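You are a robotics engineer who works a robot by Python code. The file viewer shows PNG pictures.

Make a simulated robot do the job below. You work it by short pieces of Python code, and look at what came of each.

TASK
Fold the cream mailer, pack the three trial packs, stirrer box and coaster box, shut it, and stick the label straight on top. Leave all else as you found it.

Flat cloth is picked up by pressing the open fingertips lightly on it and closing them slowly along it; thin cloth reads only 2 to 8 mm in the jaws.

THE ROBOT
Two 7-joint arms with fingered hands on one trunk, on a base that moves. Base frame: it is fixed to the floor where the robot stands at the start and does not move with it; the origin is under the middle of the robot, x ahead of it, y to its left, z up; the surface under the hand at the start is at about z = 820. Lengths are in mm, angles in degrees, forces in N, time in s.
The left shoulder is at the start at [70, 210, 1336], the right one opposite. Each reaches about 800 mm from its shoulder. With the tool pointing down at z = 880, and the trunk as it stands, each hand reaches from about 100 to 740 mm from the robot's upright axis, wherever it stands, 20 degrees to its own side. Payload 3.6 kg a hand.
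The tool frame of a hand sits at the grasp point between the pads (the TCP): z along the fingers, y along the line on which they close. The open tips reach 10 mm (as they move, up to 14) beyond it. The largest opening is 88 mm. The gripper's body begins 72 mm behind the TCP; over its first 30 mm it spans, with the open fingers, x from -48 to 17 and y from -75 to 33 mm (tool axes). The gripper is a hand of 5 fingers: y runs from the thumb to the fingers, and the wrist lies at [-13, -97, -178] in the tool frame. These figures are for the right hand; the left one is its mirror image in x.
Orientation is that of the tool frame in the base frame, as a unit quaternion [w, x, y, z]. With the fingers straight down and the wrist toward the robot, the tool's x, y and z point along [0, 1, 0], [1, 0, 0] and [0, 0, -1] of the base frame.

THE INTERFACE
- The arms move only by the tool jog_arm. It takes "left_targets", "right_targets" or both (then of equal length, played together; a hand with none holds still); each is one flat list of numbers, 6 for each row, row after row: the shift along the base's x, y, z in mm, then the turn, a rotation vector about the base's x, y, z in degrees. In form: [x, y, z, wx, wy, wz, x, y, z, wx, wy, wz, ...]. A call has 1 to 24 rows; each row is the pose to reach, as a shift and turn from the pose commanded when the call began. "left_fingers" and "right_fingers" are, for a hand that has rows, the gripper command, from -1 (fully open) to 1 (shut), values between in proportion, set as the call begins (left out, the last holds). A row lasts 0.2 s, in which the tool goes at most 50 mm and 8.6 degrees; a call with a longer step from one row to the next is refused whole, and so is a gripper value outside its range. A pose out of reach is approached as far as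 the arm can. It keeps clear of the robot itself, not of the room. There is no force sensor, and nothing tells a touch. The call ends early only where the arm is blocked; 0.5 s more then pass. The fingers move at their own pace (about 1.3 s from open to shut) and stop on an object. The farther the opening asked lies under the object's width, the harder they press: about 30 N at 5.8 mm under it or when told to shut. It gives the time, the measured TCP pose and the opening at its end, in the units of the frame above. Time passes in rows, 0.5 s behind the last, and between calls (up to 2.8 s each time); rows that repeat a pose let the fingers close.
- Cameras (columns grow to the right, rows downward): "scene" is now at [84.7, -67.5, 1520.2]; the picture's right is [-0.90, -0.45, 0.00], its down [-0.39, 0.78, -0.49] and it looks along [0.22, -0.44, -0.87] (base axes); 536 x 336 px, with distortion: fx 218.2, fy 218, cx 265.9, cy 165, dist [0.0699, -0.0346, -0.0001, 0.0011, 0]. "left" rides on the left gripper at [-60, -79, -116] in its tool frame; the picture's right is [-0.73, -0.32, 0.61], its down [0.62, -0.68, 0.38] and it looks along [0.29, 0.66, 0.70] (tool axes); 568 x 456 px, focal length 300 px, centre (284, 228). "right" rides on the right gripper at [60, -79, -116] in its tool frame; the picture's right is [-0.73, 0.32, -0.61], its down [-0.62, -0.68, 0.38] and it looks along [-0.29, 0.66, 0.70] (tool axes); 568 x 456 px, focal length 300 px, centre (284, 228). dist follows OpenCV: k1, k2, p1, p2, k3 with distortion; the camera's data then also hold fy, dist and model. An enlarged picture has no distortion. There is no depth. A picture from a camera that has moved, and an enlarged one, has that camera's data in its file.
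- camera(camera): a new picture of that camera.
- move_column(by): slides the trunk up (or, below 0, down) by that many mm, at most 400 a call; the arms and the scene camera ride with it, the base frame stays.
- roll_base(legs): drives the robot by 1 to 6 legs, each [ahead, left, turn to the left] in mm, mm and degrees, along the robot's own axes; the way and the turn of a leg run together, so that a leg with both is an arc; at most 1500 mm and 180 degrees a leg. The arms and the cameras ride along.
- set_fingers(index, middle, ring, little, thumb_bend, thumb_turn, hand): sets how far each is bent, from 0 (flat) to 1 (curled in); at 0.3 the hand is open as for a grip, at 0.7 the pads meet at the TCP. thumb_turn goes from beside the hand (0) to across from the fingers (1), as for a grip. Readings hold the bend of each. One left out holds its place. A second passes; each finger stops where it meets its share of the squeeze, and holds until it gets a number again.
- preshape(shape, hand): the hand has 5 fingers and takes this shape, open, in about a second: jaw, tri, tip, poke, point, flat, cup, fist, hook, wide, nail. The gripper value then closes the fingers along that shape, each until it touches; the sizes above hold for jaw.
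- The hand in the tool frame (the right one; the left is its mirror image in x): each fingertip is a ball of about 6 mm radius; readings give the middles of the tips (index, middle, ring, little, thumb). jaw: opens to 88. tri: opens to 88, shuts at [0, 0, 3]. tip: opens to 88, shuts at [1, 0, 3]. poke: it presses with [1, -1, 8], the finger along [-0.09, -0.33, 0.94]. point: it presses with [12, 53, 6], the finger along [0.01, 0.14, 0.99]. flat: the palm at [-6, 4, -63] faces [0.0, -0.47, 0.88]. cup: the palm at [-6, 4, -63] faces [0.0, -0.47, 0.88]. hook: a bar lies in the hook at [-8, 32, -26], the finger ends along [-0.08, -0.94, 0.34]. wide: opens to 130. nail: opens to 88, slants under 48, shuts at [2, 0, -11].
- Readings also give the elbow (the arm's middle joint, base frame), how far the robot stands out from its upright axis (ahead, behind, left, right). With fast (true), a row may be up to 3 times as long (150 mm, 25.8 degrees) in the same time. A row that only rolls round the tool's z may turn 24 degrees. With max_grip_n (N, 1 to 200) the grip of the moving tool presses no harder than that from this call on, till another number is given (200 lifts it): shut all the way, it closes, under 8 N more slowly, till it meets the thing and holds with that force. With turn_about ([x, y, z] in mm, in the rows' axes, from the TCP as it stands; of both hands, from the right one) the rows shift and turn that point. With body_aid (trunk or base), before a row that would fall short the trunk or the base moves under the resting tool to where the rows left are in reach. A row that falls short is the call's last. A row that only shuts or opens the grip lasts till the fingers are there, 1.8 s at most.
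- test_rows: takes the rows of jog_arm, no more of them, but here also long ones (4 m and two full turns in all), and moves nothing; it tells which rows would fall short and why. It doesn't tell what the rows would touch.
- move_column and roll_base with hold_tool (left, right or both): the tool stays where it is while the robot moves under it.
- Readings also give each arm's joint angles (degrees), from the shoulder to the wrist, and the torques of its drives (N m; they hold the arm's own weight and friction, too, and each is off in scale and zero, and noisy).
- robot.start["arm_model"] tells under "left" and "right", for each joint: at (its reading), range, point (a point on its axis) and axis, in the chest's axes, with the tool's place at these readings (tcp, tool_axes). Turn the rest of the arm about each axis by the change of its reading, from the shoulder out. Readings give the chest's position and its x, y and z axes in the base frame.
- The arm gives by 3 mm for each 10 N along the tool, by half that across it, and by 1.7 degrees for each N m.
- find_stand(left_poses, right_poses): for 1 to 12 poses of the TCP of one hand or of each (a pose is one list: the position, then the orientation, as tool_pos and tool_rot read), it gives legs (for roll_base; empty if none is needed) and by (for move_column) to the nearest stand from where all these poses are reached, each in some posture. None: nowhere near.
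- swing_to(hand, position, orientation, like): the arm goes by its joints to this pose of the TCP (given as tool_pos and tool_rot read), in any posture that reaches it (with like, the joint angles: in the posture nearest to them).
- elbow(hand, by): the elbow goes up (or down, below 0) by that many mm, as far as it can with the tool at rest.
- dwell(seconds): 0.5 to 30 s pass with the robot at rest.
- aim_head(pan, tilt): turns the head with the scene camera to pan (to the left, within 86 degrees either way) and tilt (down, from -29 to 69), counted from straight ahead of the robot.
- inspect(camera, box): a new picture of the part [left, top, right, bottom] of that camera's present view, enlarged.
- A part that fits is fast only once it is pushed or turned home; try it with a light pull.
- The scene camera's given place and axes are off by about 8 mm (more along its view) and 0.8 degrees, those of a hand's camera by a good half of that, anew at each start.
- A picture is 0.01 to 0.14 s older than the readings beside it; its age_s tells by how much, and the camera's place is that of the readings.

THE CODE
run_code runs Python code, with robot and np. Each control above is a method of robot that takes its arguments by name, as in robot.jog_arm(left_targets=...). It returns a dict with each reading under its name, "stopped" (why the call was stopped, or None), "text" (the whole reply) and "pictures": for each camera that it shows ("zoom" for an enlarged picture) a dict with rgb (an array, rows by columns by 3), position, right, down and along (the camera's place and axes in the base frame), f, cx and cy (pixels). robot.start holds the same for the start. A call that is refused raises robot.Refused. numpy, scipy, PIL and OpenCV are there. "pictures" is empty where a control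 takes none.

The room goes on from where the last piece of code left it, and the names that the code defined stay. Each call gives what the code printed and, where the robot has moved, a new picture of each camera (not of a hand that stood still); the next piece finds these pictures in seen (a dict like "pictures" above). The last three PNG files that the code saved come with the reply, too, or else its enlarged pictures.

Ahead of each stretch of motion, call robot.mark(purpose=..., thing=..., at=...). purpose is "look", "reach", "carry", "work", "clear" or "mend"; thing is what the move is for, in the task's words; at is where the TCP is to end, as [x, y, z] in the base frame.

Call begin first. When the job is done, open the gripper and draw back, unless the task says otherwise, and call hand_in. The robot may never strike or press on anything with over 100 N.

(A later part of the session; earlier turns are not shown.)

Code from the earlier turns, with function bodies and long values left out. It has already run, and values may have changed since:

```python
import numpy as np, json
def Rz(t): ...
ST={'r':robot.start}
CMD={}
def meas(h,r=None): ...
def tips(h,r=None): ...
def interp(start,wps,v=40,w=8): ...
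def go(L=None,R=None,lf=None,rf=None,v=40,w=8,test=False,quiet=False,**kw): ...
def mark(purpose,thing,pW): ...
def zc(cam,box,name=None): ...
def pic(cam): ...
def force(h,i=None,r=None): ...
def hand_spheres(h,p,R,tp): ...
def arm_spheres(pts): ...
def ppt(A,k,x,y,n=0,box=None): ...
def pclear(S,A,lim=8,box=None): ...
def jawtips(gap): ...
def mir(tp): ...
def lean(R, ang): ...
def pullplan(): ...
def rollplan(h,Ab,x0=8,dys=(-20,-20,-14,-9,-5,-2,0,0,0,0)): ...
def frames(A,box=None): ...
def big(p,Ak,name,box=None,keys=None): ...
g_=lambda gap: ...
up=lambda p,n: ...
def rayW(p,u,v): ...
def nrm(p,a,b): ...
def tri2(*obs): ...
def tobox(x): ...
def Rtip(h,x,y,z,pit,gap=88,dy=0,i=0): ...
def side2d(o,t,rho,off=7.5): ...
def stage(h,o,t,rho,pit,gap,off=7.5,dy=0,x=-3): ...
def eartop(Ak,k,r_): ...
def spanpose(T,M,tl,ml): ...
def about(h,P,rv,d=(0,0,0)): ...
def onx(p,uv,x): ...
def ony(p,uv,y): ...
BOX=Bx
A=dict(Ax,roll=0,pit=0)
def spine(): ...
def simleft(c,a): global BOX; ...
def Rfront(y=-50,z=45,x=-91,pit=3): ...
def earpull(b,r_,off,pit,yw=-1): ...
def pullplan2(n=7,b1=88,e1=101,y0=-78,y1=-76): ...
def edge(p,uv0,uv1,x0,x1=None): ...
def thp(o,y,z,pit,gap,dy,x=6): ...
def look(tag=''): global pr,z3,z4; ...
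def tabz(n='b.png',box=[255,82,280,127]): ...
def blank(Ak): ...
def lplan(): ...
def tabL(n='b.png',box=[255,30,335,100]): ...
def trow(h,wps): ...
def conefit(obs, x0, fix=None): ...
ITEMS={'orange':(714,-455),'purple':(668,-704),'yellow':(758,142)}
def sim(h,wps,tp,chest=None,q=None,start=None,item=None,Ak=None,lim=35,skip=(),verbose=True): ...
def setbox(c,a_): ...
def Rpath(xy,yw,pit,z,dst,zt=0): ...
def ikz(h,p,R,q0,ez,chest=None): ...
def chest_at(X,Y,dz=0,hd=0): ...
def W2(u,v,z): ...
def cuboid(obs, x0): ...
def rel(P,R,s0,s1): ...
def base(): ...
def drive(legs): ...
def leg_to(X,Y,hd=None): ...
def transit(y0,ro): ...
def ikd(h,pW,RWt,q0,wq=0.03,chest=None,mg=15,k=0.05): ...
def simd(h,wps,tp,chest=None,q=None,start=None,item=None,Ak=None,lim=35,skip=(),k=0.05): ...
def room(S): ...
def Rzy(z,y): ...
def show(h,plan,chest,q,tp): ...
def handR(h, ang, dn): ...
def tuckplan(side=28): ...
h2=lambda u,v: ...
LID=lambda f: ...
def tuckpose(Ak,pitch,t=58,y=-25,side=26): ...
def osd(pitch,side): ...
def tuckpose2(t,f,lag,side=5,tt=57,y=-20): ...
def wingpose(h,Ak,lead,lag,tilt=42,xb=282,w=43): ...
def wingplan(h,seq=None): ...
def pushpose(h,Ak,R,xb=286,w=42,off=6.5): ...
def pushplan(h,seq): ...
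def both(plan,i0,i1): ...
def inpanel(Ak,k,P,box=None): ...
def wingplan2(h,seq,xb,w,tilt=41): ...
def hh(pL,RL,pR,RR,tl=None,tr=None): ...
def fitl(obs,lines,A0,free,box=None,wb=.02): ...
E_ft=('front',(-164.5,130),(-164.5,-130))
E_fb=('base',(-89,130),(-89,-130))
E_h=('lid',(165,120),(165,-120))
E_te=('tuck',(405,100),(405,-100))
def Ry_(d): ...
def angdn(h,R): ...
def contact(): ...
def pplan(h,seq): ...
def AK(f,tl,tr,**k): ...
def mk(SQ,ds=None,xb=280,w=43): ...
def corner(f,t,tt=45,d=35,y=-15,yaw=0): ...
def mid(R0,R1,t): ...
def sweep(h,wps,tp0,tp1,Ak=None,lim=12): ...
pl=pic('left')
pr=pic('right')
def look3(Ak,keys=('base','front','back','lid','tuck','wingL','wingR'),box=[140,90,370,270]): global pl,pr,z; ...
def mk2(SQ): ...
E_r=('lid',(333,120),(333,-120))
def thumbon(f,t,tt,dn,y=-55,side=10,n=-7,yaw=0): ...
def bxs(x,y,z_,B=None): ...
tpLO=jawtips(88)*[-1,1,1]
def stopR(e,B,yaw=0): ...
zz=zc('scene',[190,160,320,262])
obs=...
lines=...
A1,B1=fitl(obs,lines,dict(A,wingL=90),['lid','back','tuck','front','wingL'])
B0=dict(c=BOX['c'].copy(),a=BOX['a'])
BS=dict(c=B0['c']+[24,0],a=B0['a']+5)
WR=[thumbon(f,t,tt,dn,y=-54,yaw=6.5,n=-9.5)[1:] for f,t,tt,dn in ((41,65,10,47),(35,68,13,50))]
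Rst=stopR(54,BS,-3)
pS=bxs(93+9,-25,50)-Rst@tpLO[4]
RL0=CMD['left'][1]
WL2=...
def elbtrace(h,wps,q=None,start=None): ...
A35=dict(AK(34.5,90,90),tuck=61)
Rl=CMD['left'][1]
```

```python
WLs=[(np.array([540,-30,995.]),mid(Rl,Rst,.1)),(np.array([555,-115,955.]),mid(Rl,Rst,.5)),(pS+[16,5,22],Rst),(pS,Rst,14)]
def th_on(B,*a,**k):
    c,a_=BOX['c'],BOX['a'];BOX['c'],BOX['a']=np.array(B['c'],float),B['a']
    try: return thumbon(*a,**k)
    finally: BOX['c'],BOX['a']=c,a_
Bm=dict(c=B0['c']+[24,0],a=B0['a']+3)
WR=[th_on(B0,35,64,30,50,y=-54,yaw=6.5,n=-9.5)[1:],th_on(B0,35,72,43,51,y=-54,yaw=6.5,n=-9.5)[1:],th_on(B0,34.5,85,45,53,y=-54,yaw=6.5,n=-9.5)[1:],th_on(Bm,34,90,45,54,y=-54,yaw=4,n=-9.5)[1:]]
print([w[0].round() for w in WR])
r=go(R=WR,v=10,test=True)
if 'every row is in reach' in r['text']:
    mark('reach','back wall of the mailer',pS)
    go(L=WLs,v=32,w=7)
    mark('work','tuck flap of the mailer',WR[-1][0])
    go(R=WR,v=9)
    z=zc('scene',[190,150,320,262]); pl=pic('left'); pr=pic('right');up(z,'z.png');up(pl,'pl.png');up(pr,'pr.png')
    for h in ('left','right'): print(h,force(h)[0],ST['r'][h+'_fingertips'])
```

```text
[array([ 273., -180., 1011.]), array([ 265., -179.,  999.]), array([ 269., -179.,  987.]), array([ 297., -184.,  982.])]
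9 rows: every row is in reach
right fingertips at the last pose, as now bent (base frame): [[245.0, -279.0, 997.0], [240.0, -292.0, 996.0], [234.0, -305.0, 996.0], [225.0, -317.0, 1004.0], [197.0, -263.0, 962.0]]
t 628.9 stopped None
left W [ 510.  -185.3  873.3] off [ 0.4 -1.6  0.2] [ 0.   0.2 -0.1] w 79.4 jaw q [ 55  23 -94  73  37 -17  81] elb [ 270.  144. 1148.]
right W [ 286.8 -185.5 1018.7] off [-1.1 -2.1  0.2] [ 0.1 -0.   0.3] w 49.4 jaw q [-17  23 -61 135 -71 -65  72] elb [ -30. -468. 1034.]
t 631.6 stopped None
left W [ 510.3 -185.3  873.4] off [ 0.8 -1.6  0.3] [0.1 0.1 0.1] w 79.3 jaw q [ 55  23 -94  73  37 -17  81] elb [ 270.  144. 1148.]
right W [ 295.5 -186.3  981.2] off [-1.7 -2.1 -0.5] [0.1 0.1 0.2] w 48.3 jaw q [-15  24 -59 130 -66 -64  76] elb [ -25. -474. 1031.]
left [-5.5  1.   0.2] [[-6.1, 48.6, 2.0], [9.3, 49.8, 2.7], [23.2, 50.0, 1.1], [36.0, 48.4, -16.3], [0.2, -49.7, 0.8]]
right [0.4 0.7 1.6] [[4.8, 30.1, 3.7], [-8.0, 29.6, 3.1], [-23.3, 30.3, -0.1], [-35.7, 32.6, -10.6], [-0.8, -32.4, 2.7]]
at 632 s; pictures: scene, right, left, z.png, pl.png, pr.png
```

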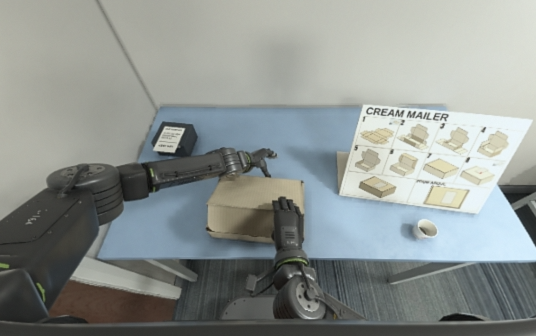

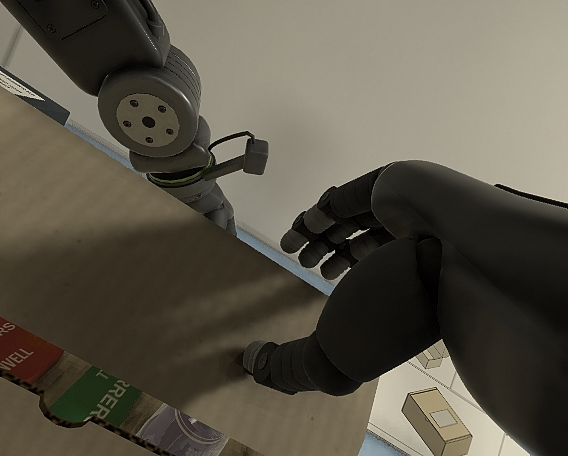

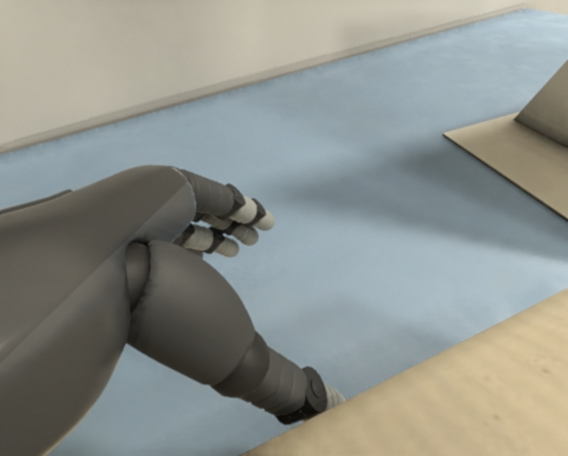

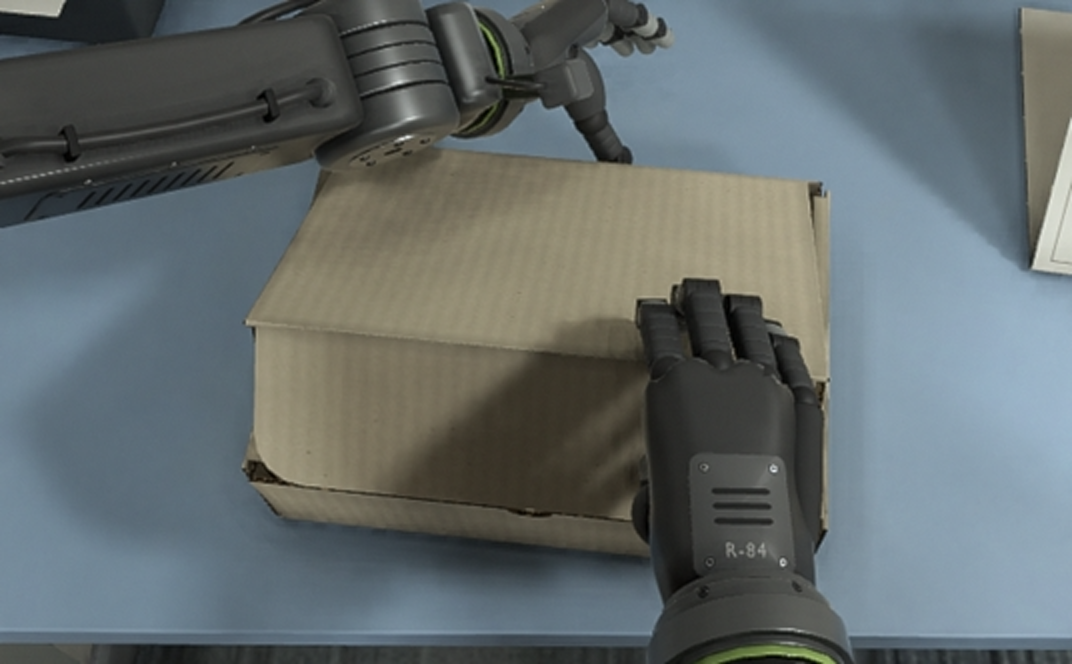

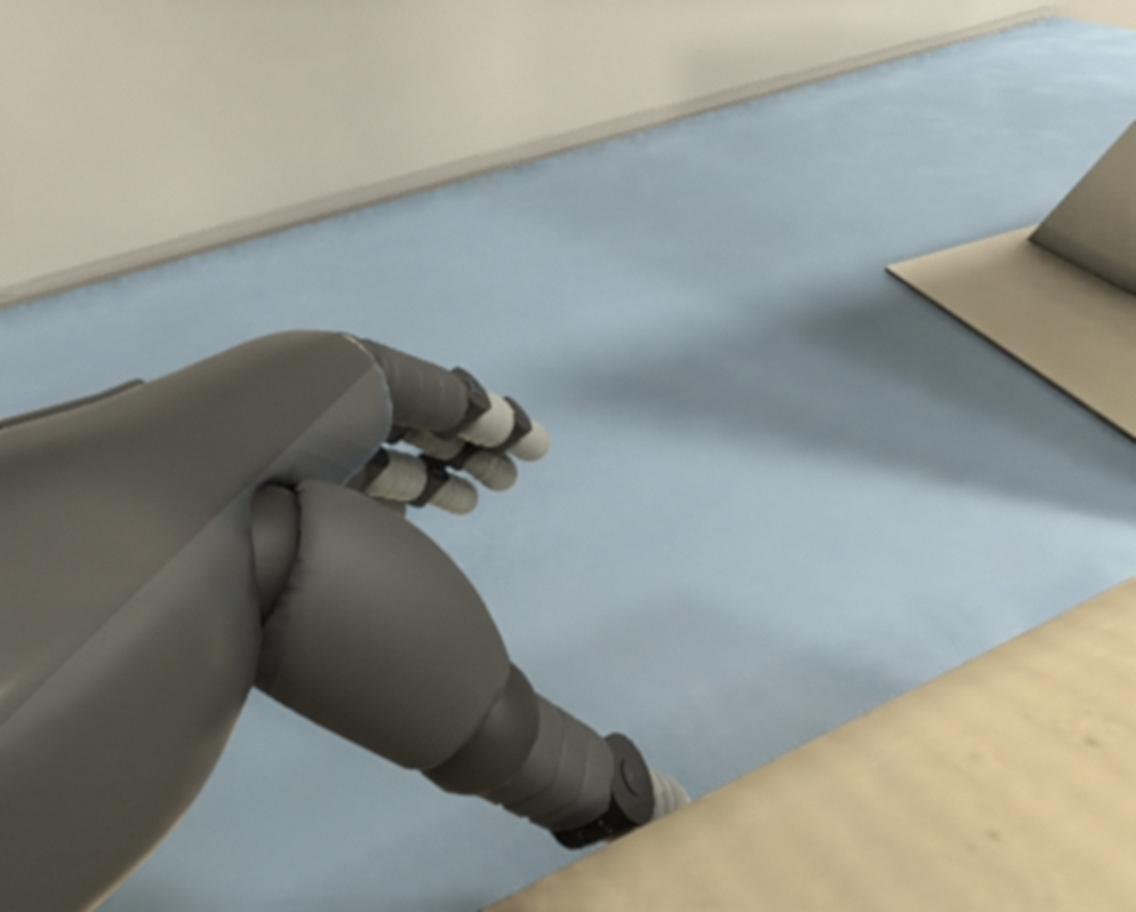

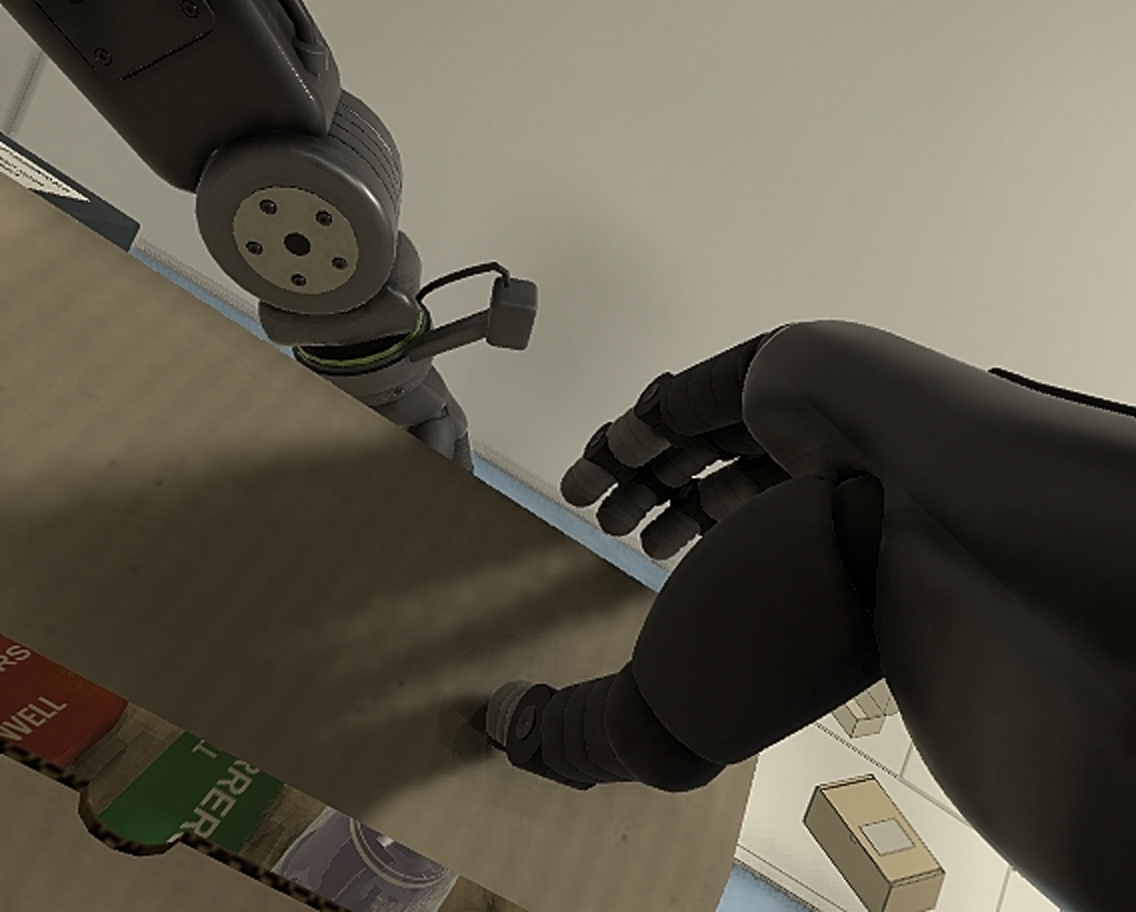

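```python
obs=[(z,'lid',(333,122),h2(247,322)),(z,'lid',(333,-122),h2(828,380)),(z,'lid',(165,-122),h2(808,182)),(z,'front',(-164.5,130),h2(251,483)),(z,'base',(-89,131),h2(282,517)),(pr,'front',(-164.5,0),h2(134,812))]
lines=[(z,*E_te,h2(320,488)),(z,*E_te,h2(620,519)),(z,*E_h,h2(460,152)),(z,*E_h,h2(780,180)),(z,*E_fb,h2(330,523)),(z,*E_fb,h2(630,554)),
(pr,*E_r,h2(10,180)),(pr,*E_r,h2(650,587)),(pr,*E_te,h2(10,640)),(pr,*E_te,h2(510,905)),(pr,*E_ft,h2(10,748)),(pr,*E_ft,h2(310,905)),(pl,*E_h,h2(500,903)),(pl,*E_h,h2(1120,585))]
A1,B1=fitl(obs,lines,dict(AK(34,90,90),tuck=88),['lid','back','tuck','front'],box=Bm)
def sect(Ak,B):
    f=lambda P:(Rz(-np.radians(B['a']))@(P-np.r_[B['c'],822.3])).round(1)
    print('phi',round(180-Ak['back']-Ak['lid'],1),'ridge',f(ppt(Ak,'lid',333,0,0,B)),'tuck edge',f(ppt(Ak,'tuck',405,0,0,B)),'wall top',f(ppt(Ak,'front',-164.5,0,0,B)),'hinge',f(ppt(Ak,'back',164.5,0,0,B)))
sect(A1,B1)
print(inpanel(A1,'tuck',tips('right')[4],B1).round(1),[inpanel(A1,'lid',t,B1).round(1) for t in tips('right')[:4]],inpanel(A1,'back',tips('left')[4],B1).round(1))
print(pclear(hand_spheres('left',*meas('left'),ST['r']['left_fingertips']),A1,40,B1))
```

```text
fit {'lid': 62.7, 'back': 86.5, 'tuck': 74.4, 'front': 84.0} [ 363.8 -139.6] -5.7 res [0.6 0.5 1.1 0.4 1.1 0.3] [-0.1  0.3  0.2  0.7 -0.4  0.4  0.5  1.4 -1.5 -1.6  0.5 -0.5 -0.4 -0.4]
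phi 30.8 ridge [-52.4   0.  164. ] tuck edge [-104.6    0.   114.4] wall top [-95.5  -0.   77.4] hinge [92.3 -0.  77.7]
[377.  -54.2  -5.4] [array([325.5, -47.2, -16.4]), array([323.9, -59.9, -15.5]), array([323.7, -75.5, -16.5]), array([330. , -89.7, -22. ])] [137.9 -28.1 -10.1]
{'back': (-1, 'th_p'), 'lid': (2, 'th_p'), 'wingL': (39, 'wrist')}
at 632 s; pictures: none, as the robot has not moved
```

```python
A.update(A1);BOX.update(B1);CTh=inpanel(A,'tuck',tips('right')[4]);T0=tips('right')[4].copy();pR0,RR0=CMD['right']
def th_rel(f,t,dt=0): return pR0+ppt(dict(AK(f,90,90),tuck=t),'tuck',*(CTh+[dt,0,0]))-T0,RR0
WR=[th_rel(30.8,86,0.5),th_rel(30.3,98,1),th_rel(29.5,109,1.5)]
print([(w[0]-pR0).round(1) for w in WR])
mark('work','tuck flap of the mailer',WR[-1][0])
go(R=WR,v=6)
z=zc('scene',[190,150,320,262]); pl=pic('left'); pr=pic('right');up(z,'z.png');up(pr,'pr.png')
for h in ('left','right'): print(h,force(h)[0],ST['r'][h+'_fingertips'])
```

```text
[array([ 5.7, -0.6, -7.2]), array([ 12.7,  -1.3, -14.6]), array([ 19.9,  -2. , -20.8])]
t 633.5 stopped None
left W [ 510.4 -185.5  873.3] off [ 0.8 -1.8  0.2] [0.1 0.1 0.1] w 77.2 jaw q [ 55  23 -94  73  37 -17  81] elb [ 270.  144. 1148.]
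right W [ 313.9 -188.1  963.1] off [-3.2 -1.9  2.2] [0.1 0.  0.3] w 48.9 jaw q [-13  23 -57 125 -64 -61  78] elb [ -11. -471. 1029.]
left [-6.8  2.2  1.2] [[-6.1, 48.6, 2.0], [9.3, 49.8, 2.7], [23.2, 50.0, 1.1], [36.0, 48.4, -16.3], [-1.2, -43.2, 2.4]]
right [ 3.8  0.9 -0.8] [[4.8, 30.1, 3.7], [-8.0, 29.6, 3.1], [-23.3, 30.3, -0.1], [-35.7, 32.6, -10.6], [1.4, -30.9, 4.0]]
at 634 s; pictures: scene, right, z.png, pr.png
```

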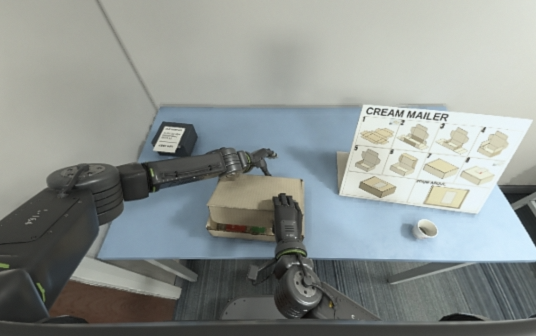

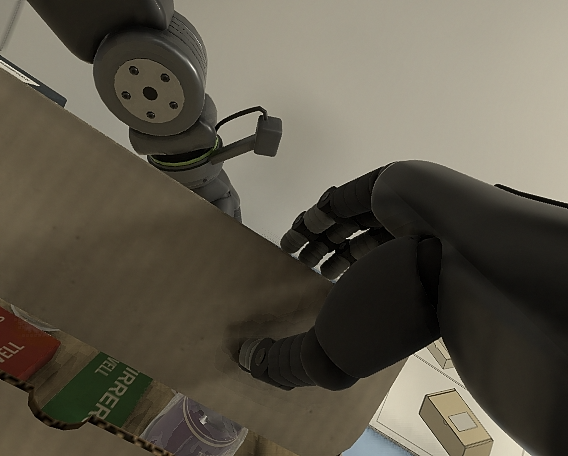

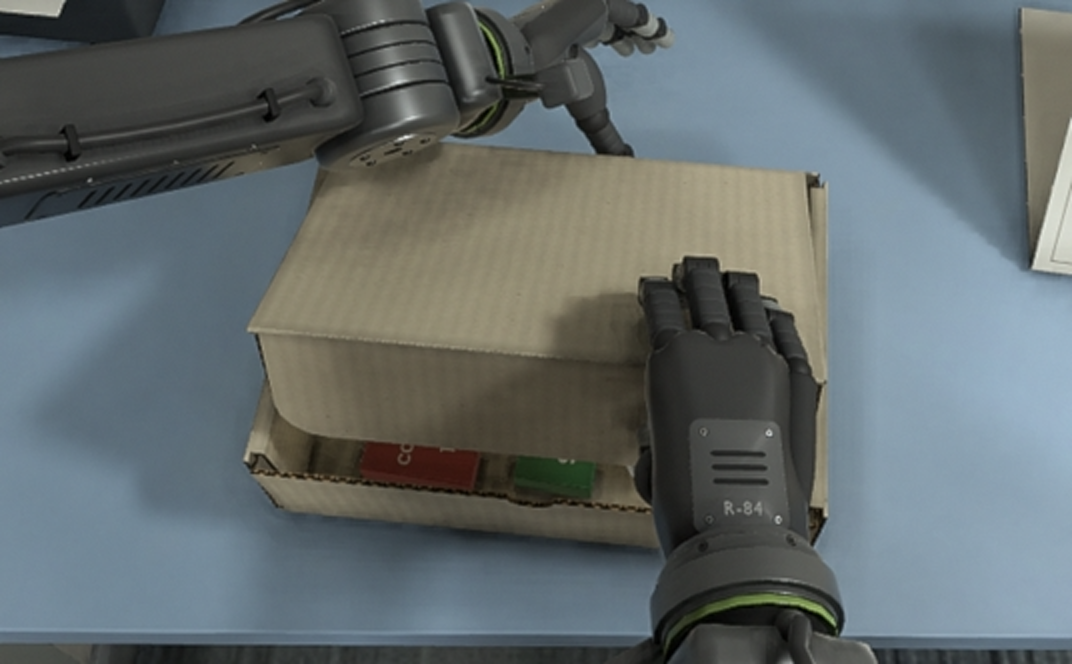

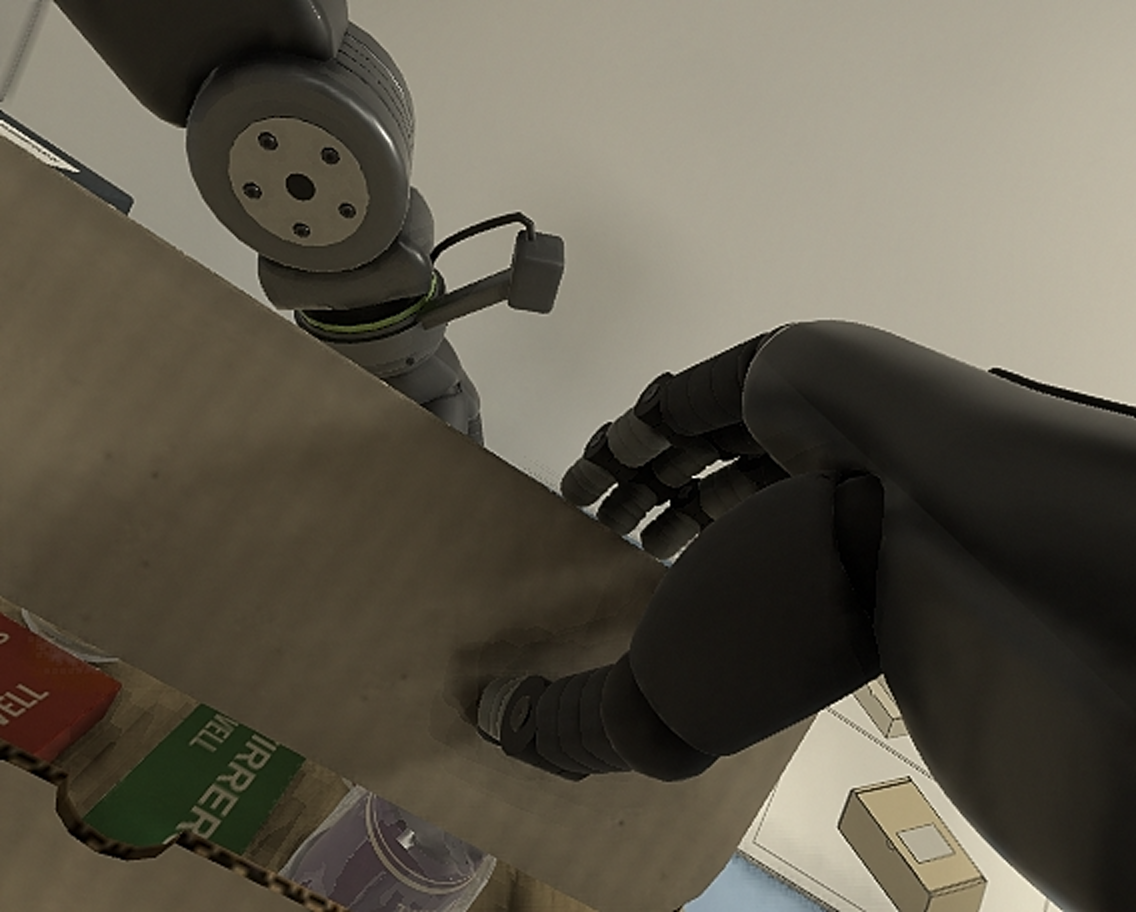

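```python
obs=[(z,'lid',(333,122),h2(249,329)),(z,'lid',(333,-122),h2(824,384)),(z,'lid',(165,-122),h2(805,173)),(z,'front',(-164.5,130),h2(253,473)),(z,'base',(-89,131),h2(279,507)),(pr,'front',(-164.5,0),h2(122,808))]
lines=[(z,*E_te,h2(330,437)),(z,*E_te,h2(620,464)),(z,*E_h,h2(460,146)),(z,*E_h,h2(780,171)),(z,*E_fb,h2(330,515)),(z,*E_fb,h2(630,546)),(z,*E_ft,h2(330,479)),(z,*E_ft,h2(630,508)),
(pr,*E_r,h2(10,143)),(pr,*E_r,h2(660,561)),(pr,*E_te,h2(10,602)),(pr,*E_te,h2(560,895)),(pr,*E_ft,h2(10,752)),(pr,*E_ft,h2(310,898))]
A1,B1=fitl(obs,lines,dict(AK(28,90,90),tuck=98),['lid','back','tuck','front'])
sect(A1,B1)
print(inpanel(A1,'tuck',tips('right')[4],B1).round(1),[inpanel(A1,'lid',t,B1).round(1) for t in tips('right')[:4]],inpanel(A1,'back',tips('left')[4],B1).round(1))
```

```text
fit {'lid': 64.9, 'back': 86.5, 'tuck': 100.1, 'front': 85.1} [ 368.6 -138.8] -5.4 res [0.8 1.2 1.3 1.  2.7 0. ] [-0.1  0.7 -0.2  1.1 -0.4 -0.5 -0.1  0.5  0.8  1.3 -0.4 -0.7  0.1  0.3]
phi 28.6 ridge [-55.6  -0.  158.4] tuck edge [-78.6   0.   90.2] wall top [-94.1  -0.   77.5] hinge [92.2  0.  77.7]
[375.2 -52.6  -3.8] [array([304.1, -48.3, -13.3]), array([302.6, -61. , -12.2]), array([302.4, -76.6, -13.2]), array([308.5, -90.7, -18.9])] [137.4 -32.7 -11.8]
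at 634 s; pictures: none, as the robot has not moved
```

```python
A.update(A1);BOX.update(B1);CTh=inpanel(A,'tuck',tips('right')[4]);T0=tips('right')[4].copy();pR0,RR0=CMD['right'];TF=np.array(tips('right'))
WR=[th_rel(24,100),th_rel(19,99)]
for (p,R),f in zip(WR,(24,19)):
    Ak=dict(AK(f,90,90),tuck=99.5);sect(Ak,BOX);print((p-pR0).round(1),[inpanel(Ak,'lid',t+p-pR0).round(1) for t in TF[:3]],pclear(hand_spheres('right',p-(pR0-meas('right')[0]),R,ST['r']['right_fingertips']),Ak,15))
r=go(R=WR,v=7,test=True)
if 'every row is in reach' in r['text']:
    mark('work','lid of the mailer',WR[-1][0])
    go(R=WR,v=7)
    z=zc('scene',[190,150,320,262]); pr=pic('right');up(z,'z.png');up(pr,'pr.png')
    for h in ('left','right'): print(h,force(h)[0],ST['r'][h+'_fingertips'])
```

```text
phi 24.0 ridge [-61.7  -0.  146.2] tuck edge [-79.7  -0.   76.5] wall top [-94.1  -0.   77.5] hinge [92.2  0.  77.7]
[ -2.9   0.3 -13.5] [array([299.7, -48.3, -11. ]), array([298.3, -61. ,  -9.9]), array([298.1, -76.6, -10.8])] {'lid': (3, 'mi_t'), 'tuck': (-4, 'th_t')}
phi 19.0 ridge [-67.1   0.  132.5] tuck edge [-79.    0.   61.5] wall top [-94.1  -0.   77.5] hinge [92.2  0.  77.7]
[ -5.4   0.5 -28. ] [array([296. , -48.3,  -8.2]), array([294.6, -61. ,  -6.9]), array([294.3, -76.6,  -7.8])] {'front': (12, 'th_d'), 'lid': (0, 'mi_t'), 'tuck': (-3, 'th_t')}
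5 rows: every row is in reach
right fingertips at the last pose, as now bent (base frame): [[258.0, -285.0, 948.0], [253.0, -298.0, 947.0], [247.0, -311.0, 948.0], [238.0, -323.0, 955.0], [211.0, -270.0, 912.0]]
t 637.2 stopped None
left W [ 509.7 -185.1  873.7] off [ 0.2 -1.4  0.6] [-0.1  0.3  0. ] w 75.5 jaw q [ 55  23 -95  73  37 -17  81] elb [ 268.  144. 1147.]
right W [ 310.7 -187.9  933. ] off [-0.9 -2.1  0.1] [ 0.2 -0.1  0.4] w 47.8 jaw q [-14  23 -57 120 -69 -59  85] elb [ -17. -473. 1029.]
left [-9.3  2.7  2.1] [[-6.1, 48.6, 2.0], [9.3, 49.8, 2.7], [23.2, 50.0, 1.1], [36.0, 48.4, -16.3], [-1.2, -43.2, 2.4]]
right [3.6 0.5 0.1] [[4.8, 30.1, 3.7], [-8.0, 29.6, 3.1], [-23.3, 30.3, -0.1], [-35.7, 32.6, -10.6], [-0.3, -30.0, 2.6]]
at 637 s; pictures: scene, right, z.png, pr.png
```

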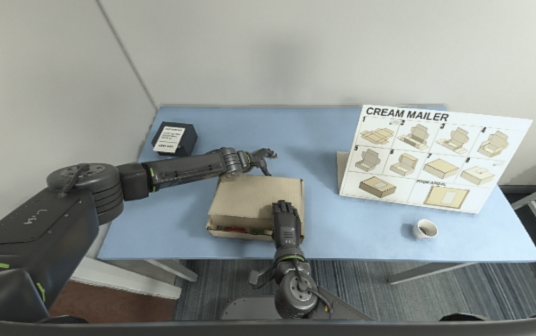

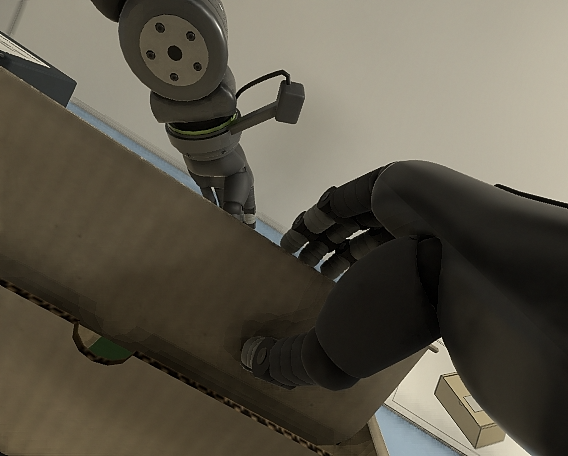

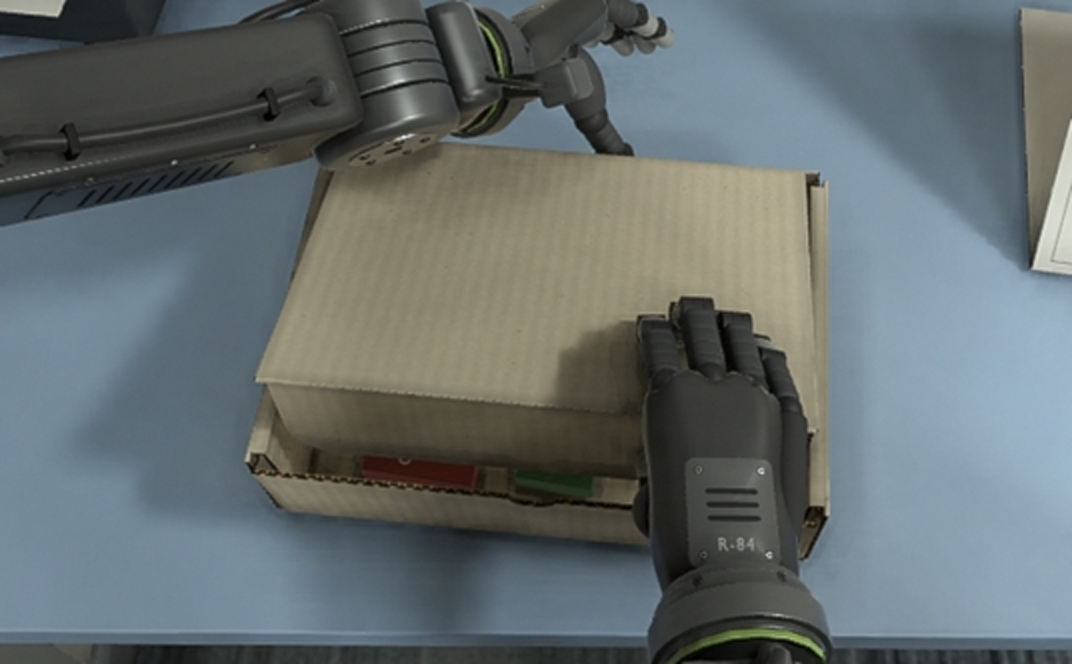

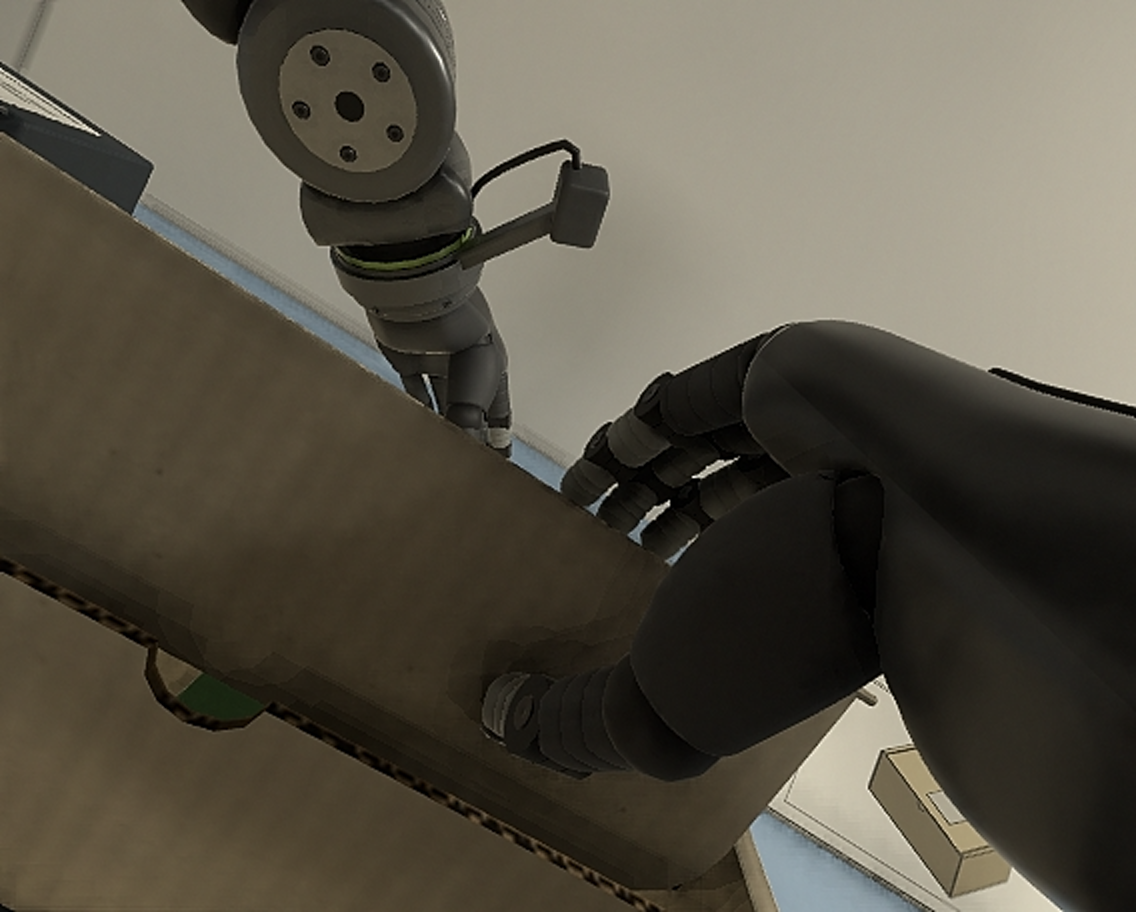

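```python
pR0,RR0=CMD['right'];dR=pR0-meas('right')[0];tpm=np.array(ST['r']['right_fingertips'])[1];Fm=tips('right')[1]
A19=dict(AK(19,90,90),tuck=99);CF=inpanel(A19,'lid',Fm);print(CF,dR)
RR1=Ry_(12)@RR0;tpO=jawtips(88)
def fin_on(f,R,tp,dx=0,n=None): return ppt(AK(f,90,90),'lid',CF[0]+dx,CF[1],CF[2] if n is None else n)-R@tp+dR,R
W1=[fin_on(18,RR1,tpm)]
W2=[fin_on(17,RR1,tpO[1],4),fin_on(10,RR1,tpO[1],6),fin_on(3,RR1,tpO[1],6)]
q=ST['r']['right_joint angles']
q=show('right',[(dict(AK(18,90,90),tuck=88),*W1[0])],None,q,np.array(ST['r']['right_fingertips']))
q=show('right',[(dict(AK(f,90,90),tuck=85),*w_) for f,w_ in zip((17,10,3),W2)],None,q,tpO)
go(R=W1+W2,v=10,w=6,test=True)
```

```text
[291.85363534 -61.00196997  -5.73932437] [ 0.91307858  2.10604552 -0.11551362]
[ 309. -185.  937.] [-11  22 -55 126 -49 -66  72] e0 wr [ 147. -217. 1055.] elb [  -3. -467. 1027.] {} {'lid': (-1, 'mi_t'), 'tuck': (-5, 'th_t')}
[ 286. -182.  928.] [-14  23 -57 125 -53 -66  75] e0 wr [ 124. -214. 1046.] elb [ -19. -469. 1031.] {} {'lid': (-1, 'mi_t')}
[ 279. -182.  912.] [-15  23 -58 123 -56 -64  78] e0 wr [ 117. -213. 1031.] elb [ -23. -470. 1032.] {} {'lid': (-1, 'mi_t')}
[ 277. -182.  896.] [-15  23 -58 120 -57 -62  81] e0 wr [ 115. -213. 1015.] elb [ -25. -470. 1032.] {'table': 48} {'lid': (-1, 'mi_t')}
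9 rows: every row is in reach
right fingertips at the last pose, as now bent (base frame): [[228.0, -270.0, 906.0], [223.0, -284.0, 905.0], [217.0, -296.0, 905.0], [210.0, -309.0, 913.0], [175.0, -253.0, 881.0]]
at 639 s; pictures: scene
```

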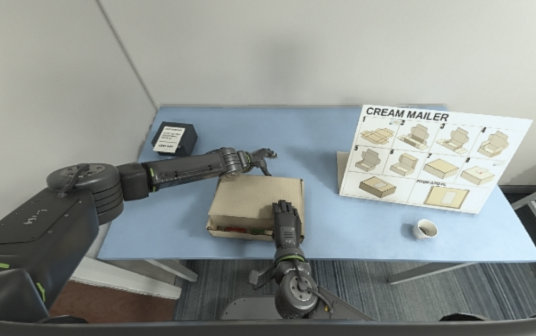

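```python
mark('work','lid of the mailer',W2[-1][0])
go(R=W1,v=10,w=6,quiet=True)
go(R=[(W2[0][0],RR1,14)]+W2[1:],rf=-1,v=8)
z=zc('scene',[190,150,320,262]); pr=pic('right');up(z,'z.png');up(pr,'pr.png')
for h in ('left','right'): print(h,force(h)[0],ST['r'][h+'_fingertips'])
```

```text
t 642.6 stopped None
left W [ 509.4 -185.2  873.5] off [-0.1 -1.5  0.4] [0.1 0.3 0. ] w 85.0 jaw q [ 55  23 -94  74  37 -17  81] elb [ 270.  143. 1148.]
right W [ 277.3 -182.   897.8] off [ 0.7 -0.4  1.4] [ 0.  -0.3  0.1] w 82.8 jaw q [-17  22 -56 120 -59 -61  80] elb [ -36. -469. 1031.]
left [-4.   0.9 -0.3] [[-6.1, 48.6, 2.0], [9.3, 49.8, 2.7], [23.2, 50.0, 1.1], [36.0, 48.4, -16.3], [-0.1, -49.8, 0.8]]
right [-4.   0.2 -0.2] [[5.3, 49.2, 2.0], [-8.4, 50.9, 3.0], [-22.5, 49.2, 0.4], [-35.9, 45.9, -14.5], [-0.1, -50.5, 1.1]]
at 643 s; pictures: scene, right, left, z.png, pr.png
```

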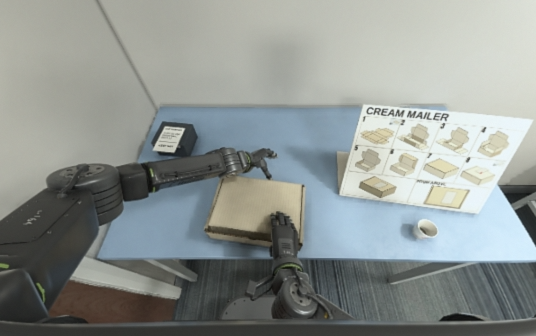

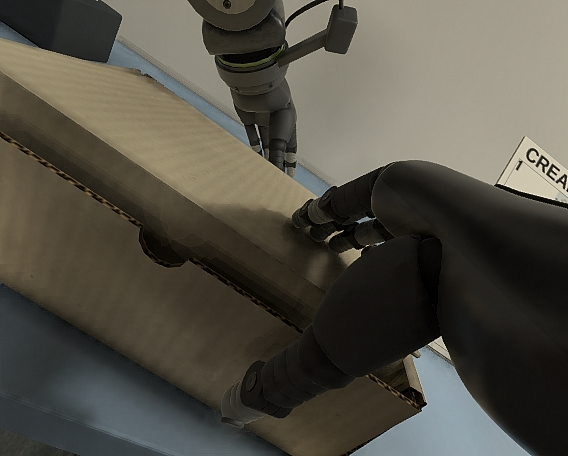

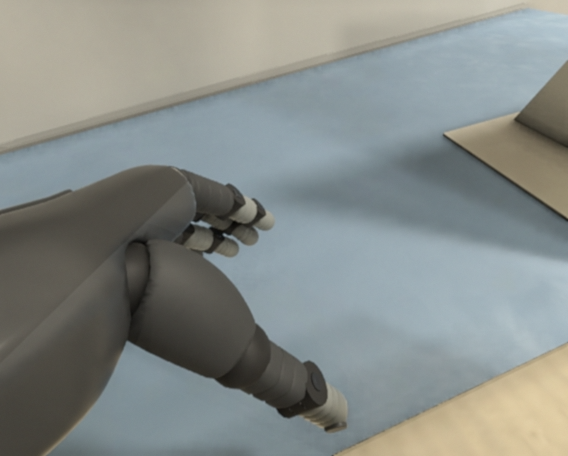

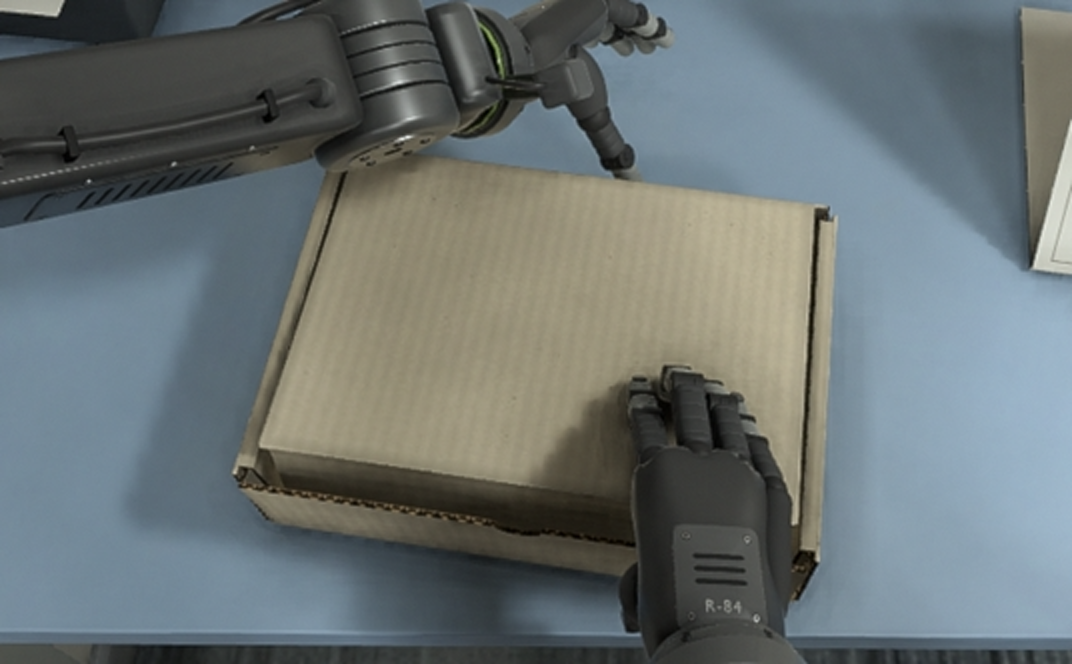

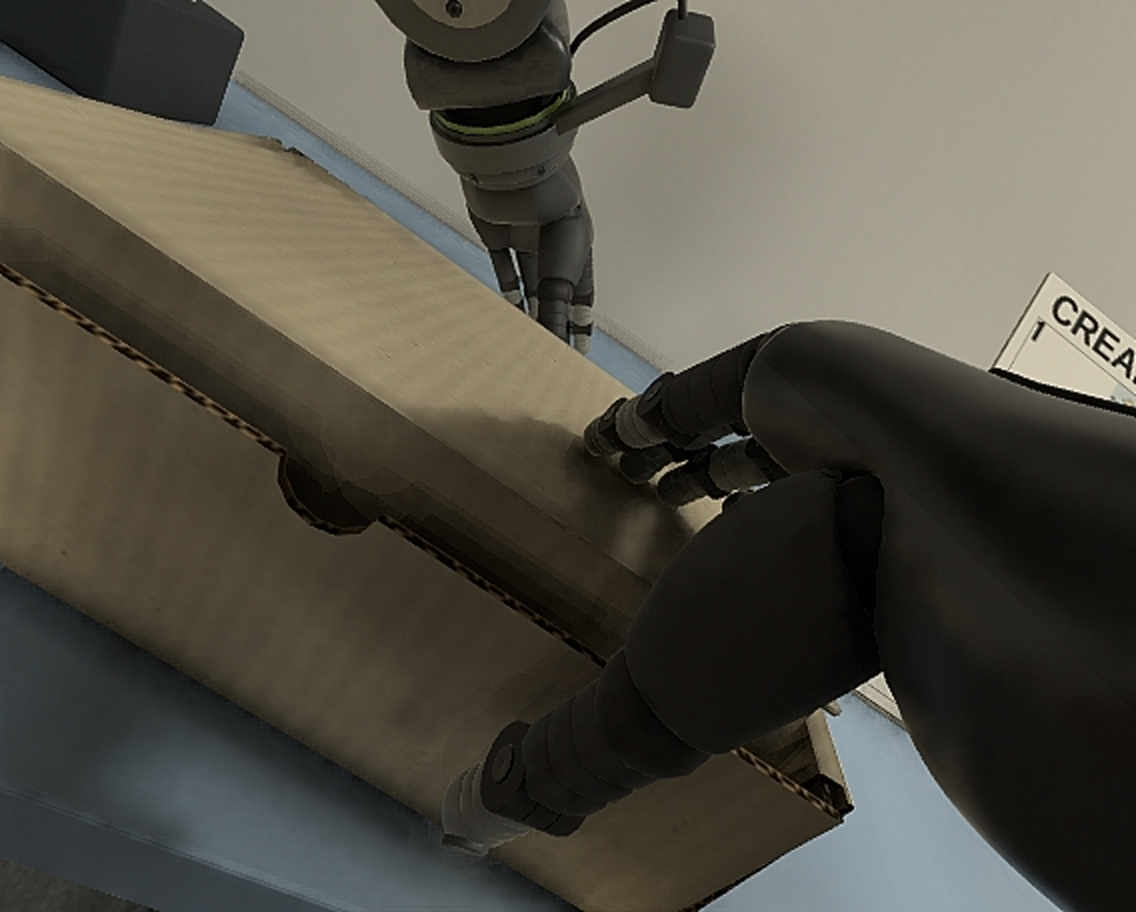

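```python
obs=[(z,'lid',(333,122),h2(259,447)),(z,'lid',(165,-122),h2(814,205)),(z,'front',(-164.5,130),h2(241,484)),(z,'base',(-89,131),h2(270,521)),(pr,'front',(-164.5,0),h2(332,487)),(pr,'front',(-164.5,-130),h2(842,819)),(z,'front',(-164.5,-130),h2(814,564)),(z,'base',(-89,-131),h2(798,599))]
lines=[(z,*E_h,h2(460,161)),(z,*E_h,h2(780,200)),(z,*E_fb,h2(330,530)),(z,*E_fb,h2(610,573)),(z,*E_ft,h2(330,497)),(z,*E_ft,h2(630,544)),(z,*E_r,h2(600,497)),
(pr,*E_r,h2(10,147)),(pr,*E_r,h2(640,583)),(pr,*E_ft,h2(10,274)),(pr,*E_ft,h2(595,656)),(pr,*E_fb,h2(10,570)),(pr,*E_fb,h2(570,905))]
A1,B1=fitl(obs,lines,dict(AK(3,90,90),tuck=85),['lid','back','front','dz'])
sect(A1,B1);print([inpanel(A1,'lid',t,B1).round(1) for t in tips('right')[:4]])
```

```text
fit {'lid': 88.9, 'back': 87.0, 'front': 85.5, 'dz': 2.1} [ 355.4 -138.9] -7.8 res [1.8 1.  0.5 2.9 1.4 0.9 2.3 3.5] [ 0.8  1.2  0.8  0.1  0.4 -0.8 -1.4  1.1 -0.6 -0.6 -0.7 -1.1 -1.7]
phi 4.0 ridge [-76.6   0.   90. ] tuck edge [-87.9  -0.   18.9] wall top [-93.6  -0.   78.1] hinge [91.5 -0.  78.2]
[array([283.5, -45.1,  -8.3]), array([279.6, -58.2,  -6.2]), array([280.3, -72.6,  -5.5]), array([288.1, -88.9, -14.7])]
at 643 s; pictures: none, as the robot has not moved
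```

```python
A.update(A1);BOX.update(B1);pR0,RR0=CMD['right']
mark('work','lid of the mailer',pR0-[0,0,12])
go(R=[(pR0+[0,0,-12],RR0)],v=4)
z=zc('scene',[190,150,320,262]); pr=pic('right');up(z,'z.png');up(pr,'pr.png')
for h in ('right',): print(h,force(h)[0],ST['r'][h+'_fingertips'])
```

```text
t 643.7 stopped None
left W [ 508.1 -184.2  872.5] off [-1.4 -0.4 -0.6] [0.  0.2 0. ] w 85.0 jaw q [ 55  23 -94  73  37 -17  81] elb [ 267.  145. 1150.]
right W [ 276.4 -181.9  885.7] off [-0.2 -0.3  1.3] [-0.1 -0.7  0.1] w 82.8 jaw q [-16  22 -57 118 -60 -60  83] elb [ -33. -465. 1030.]
right [-1.   1.2 -3.7] [[5.3, 49.2, 2.0], [-8.4, 50.4, 2.9], [-22.5, 49.2, 0.4], [-36.1, 47.1, -14.8], [1.0, -49.9, 0.9]]
at 644 s; pictures: scene, right, z.png, pr.png
```

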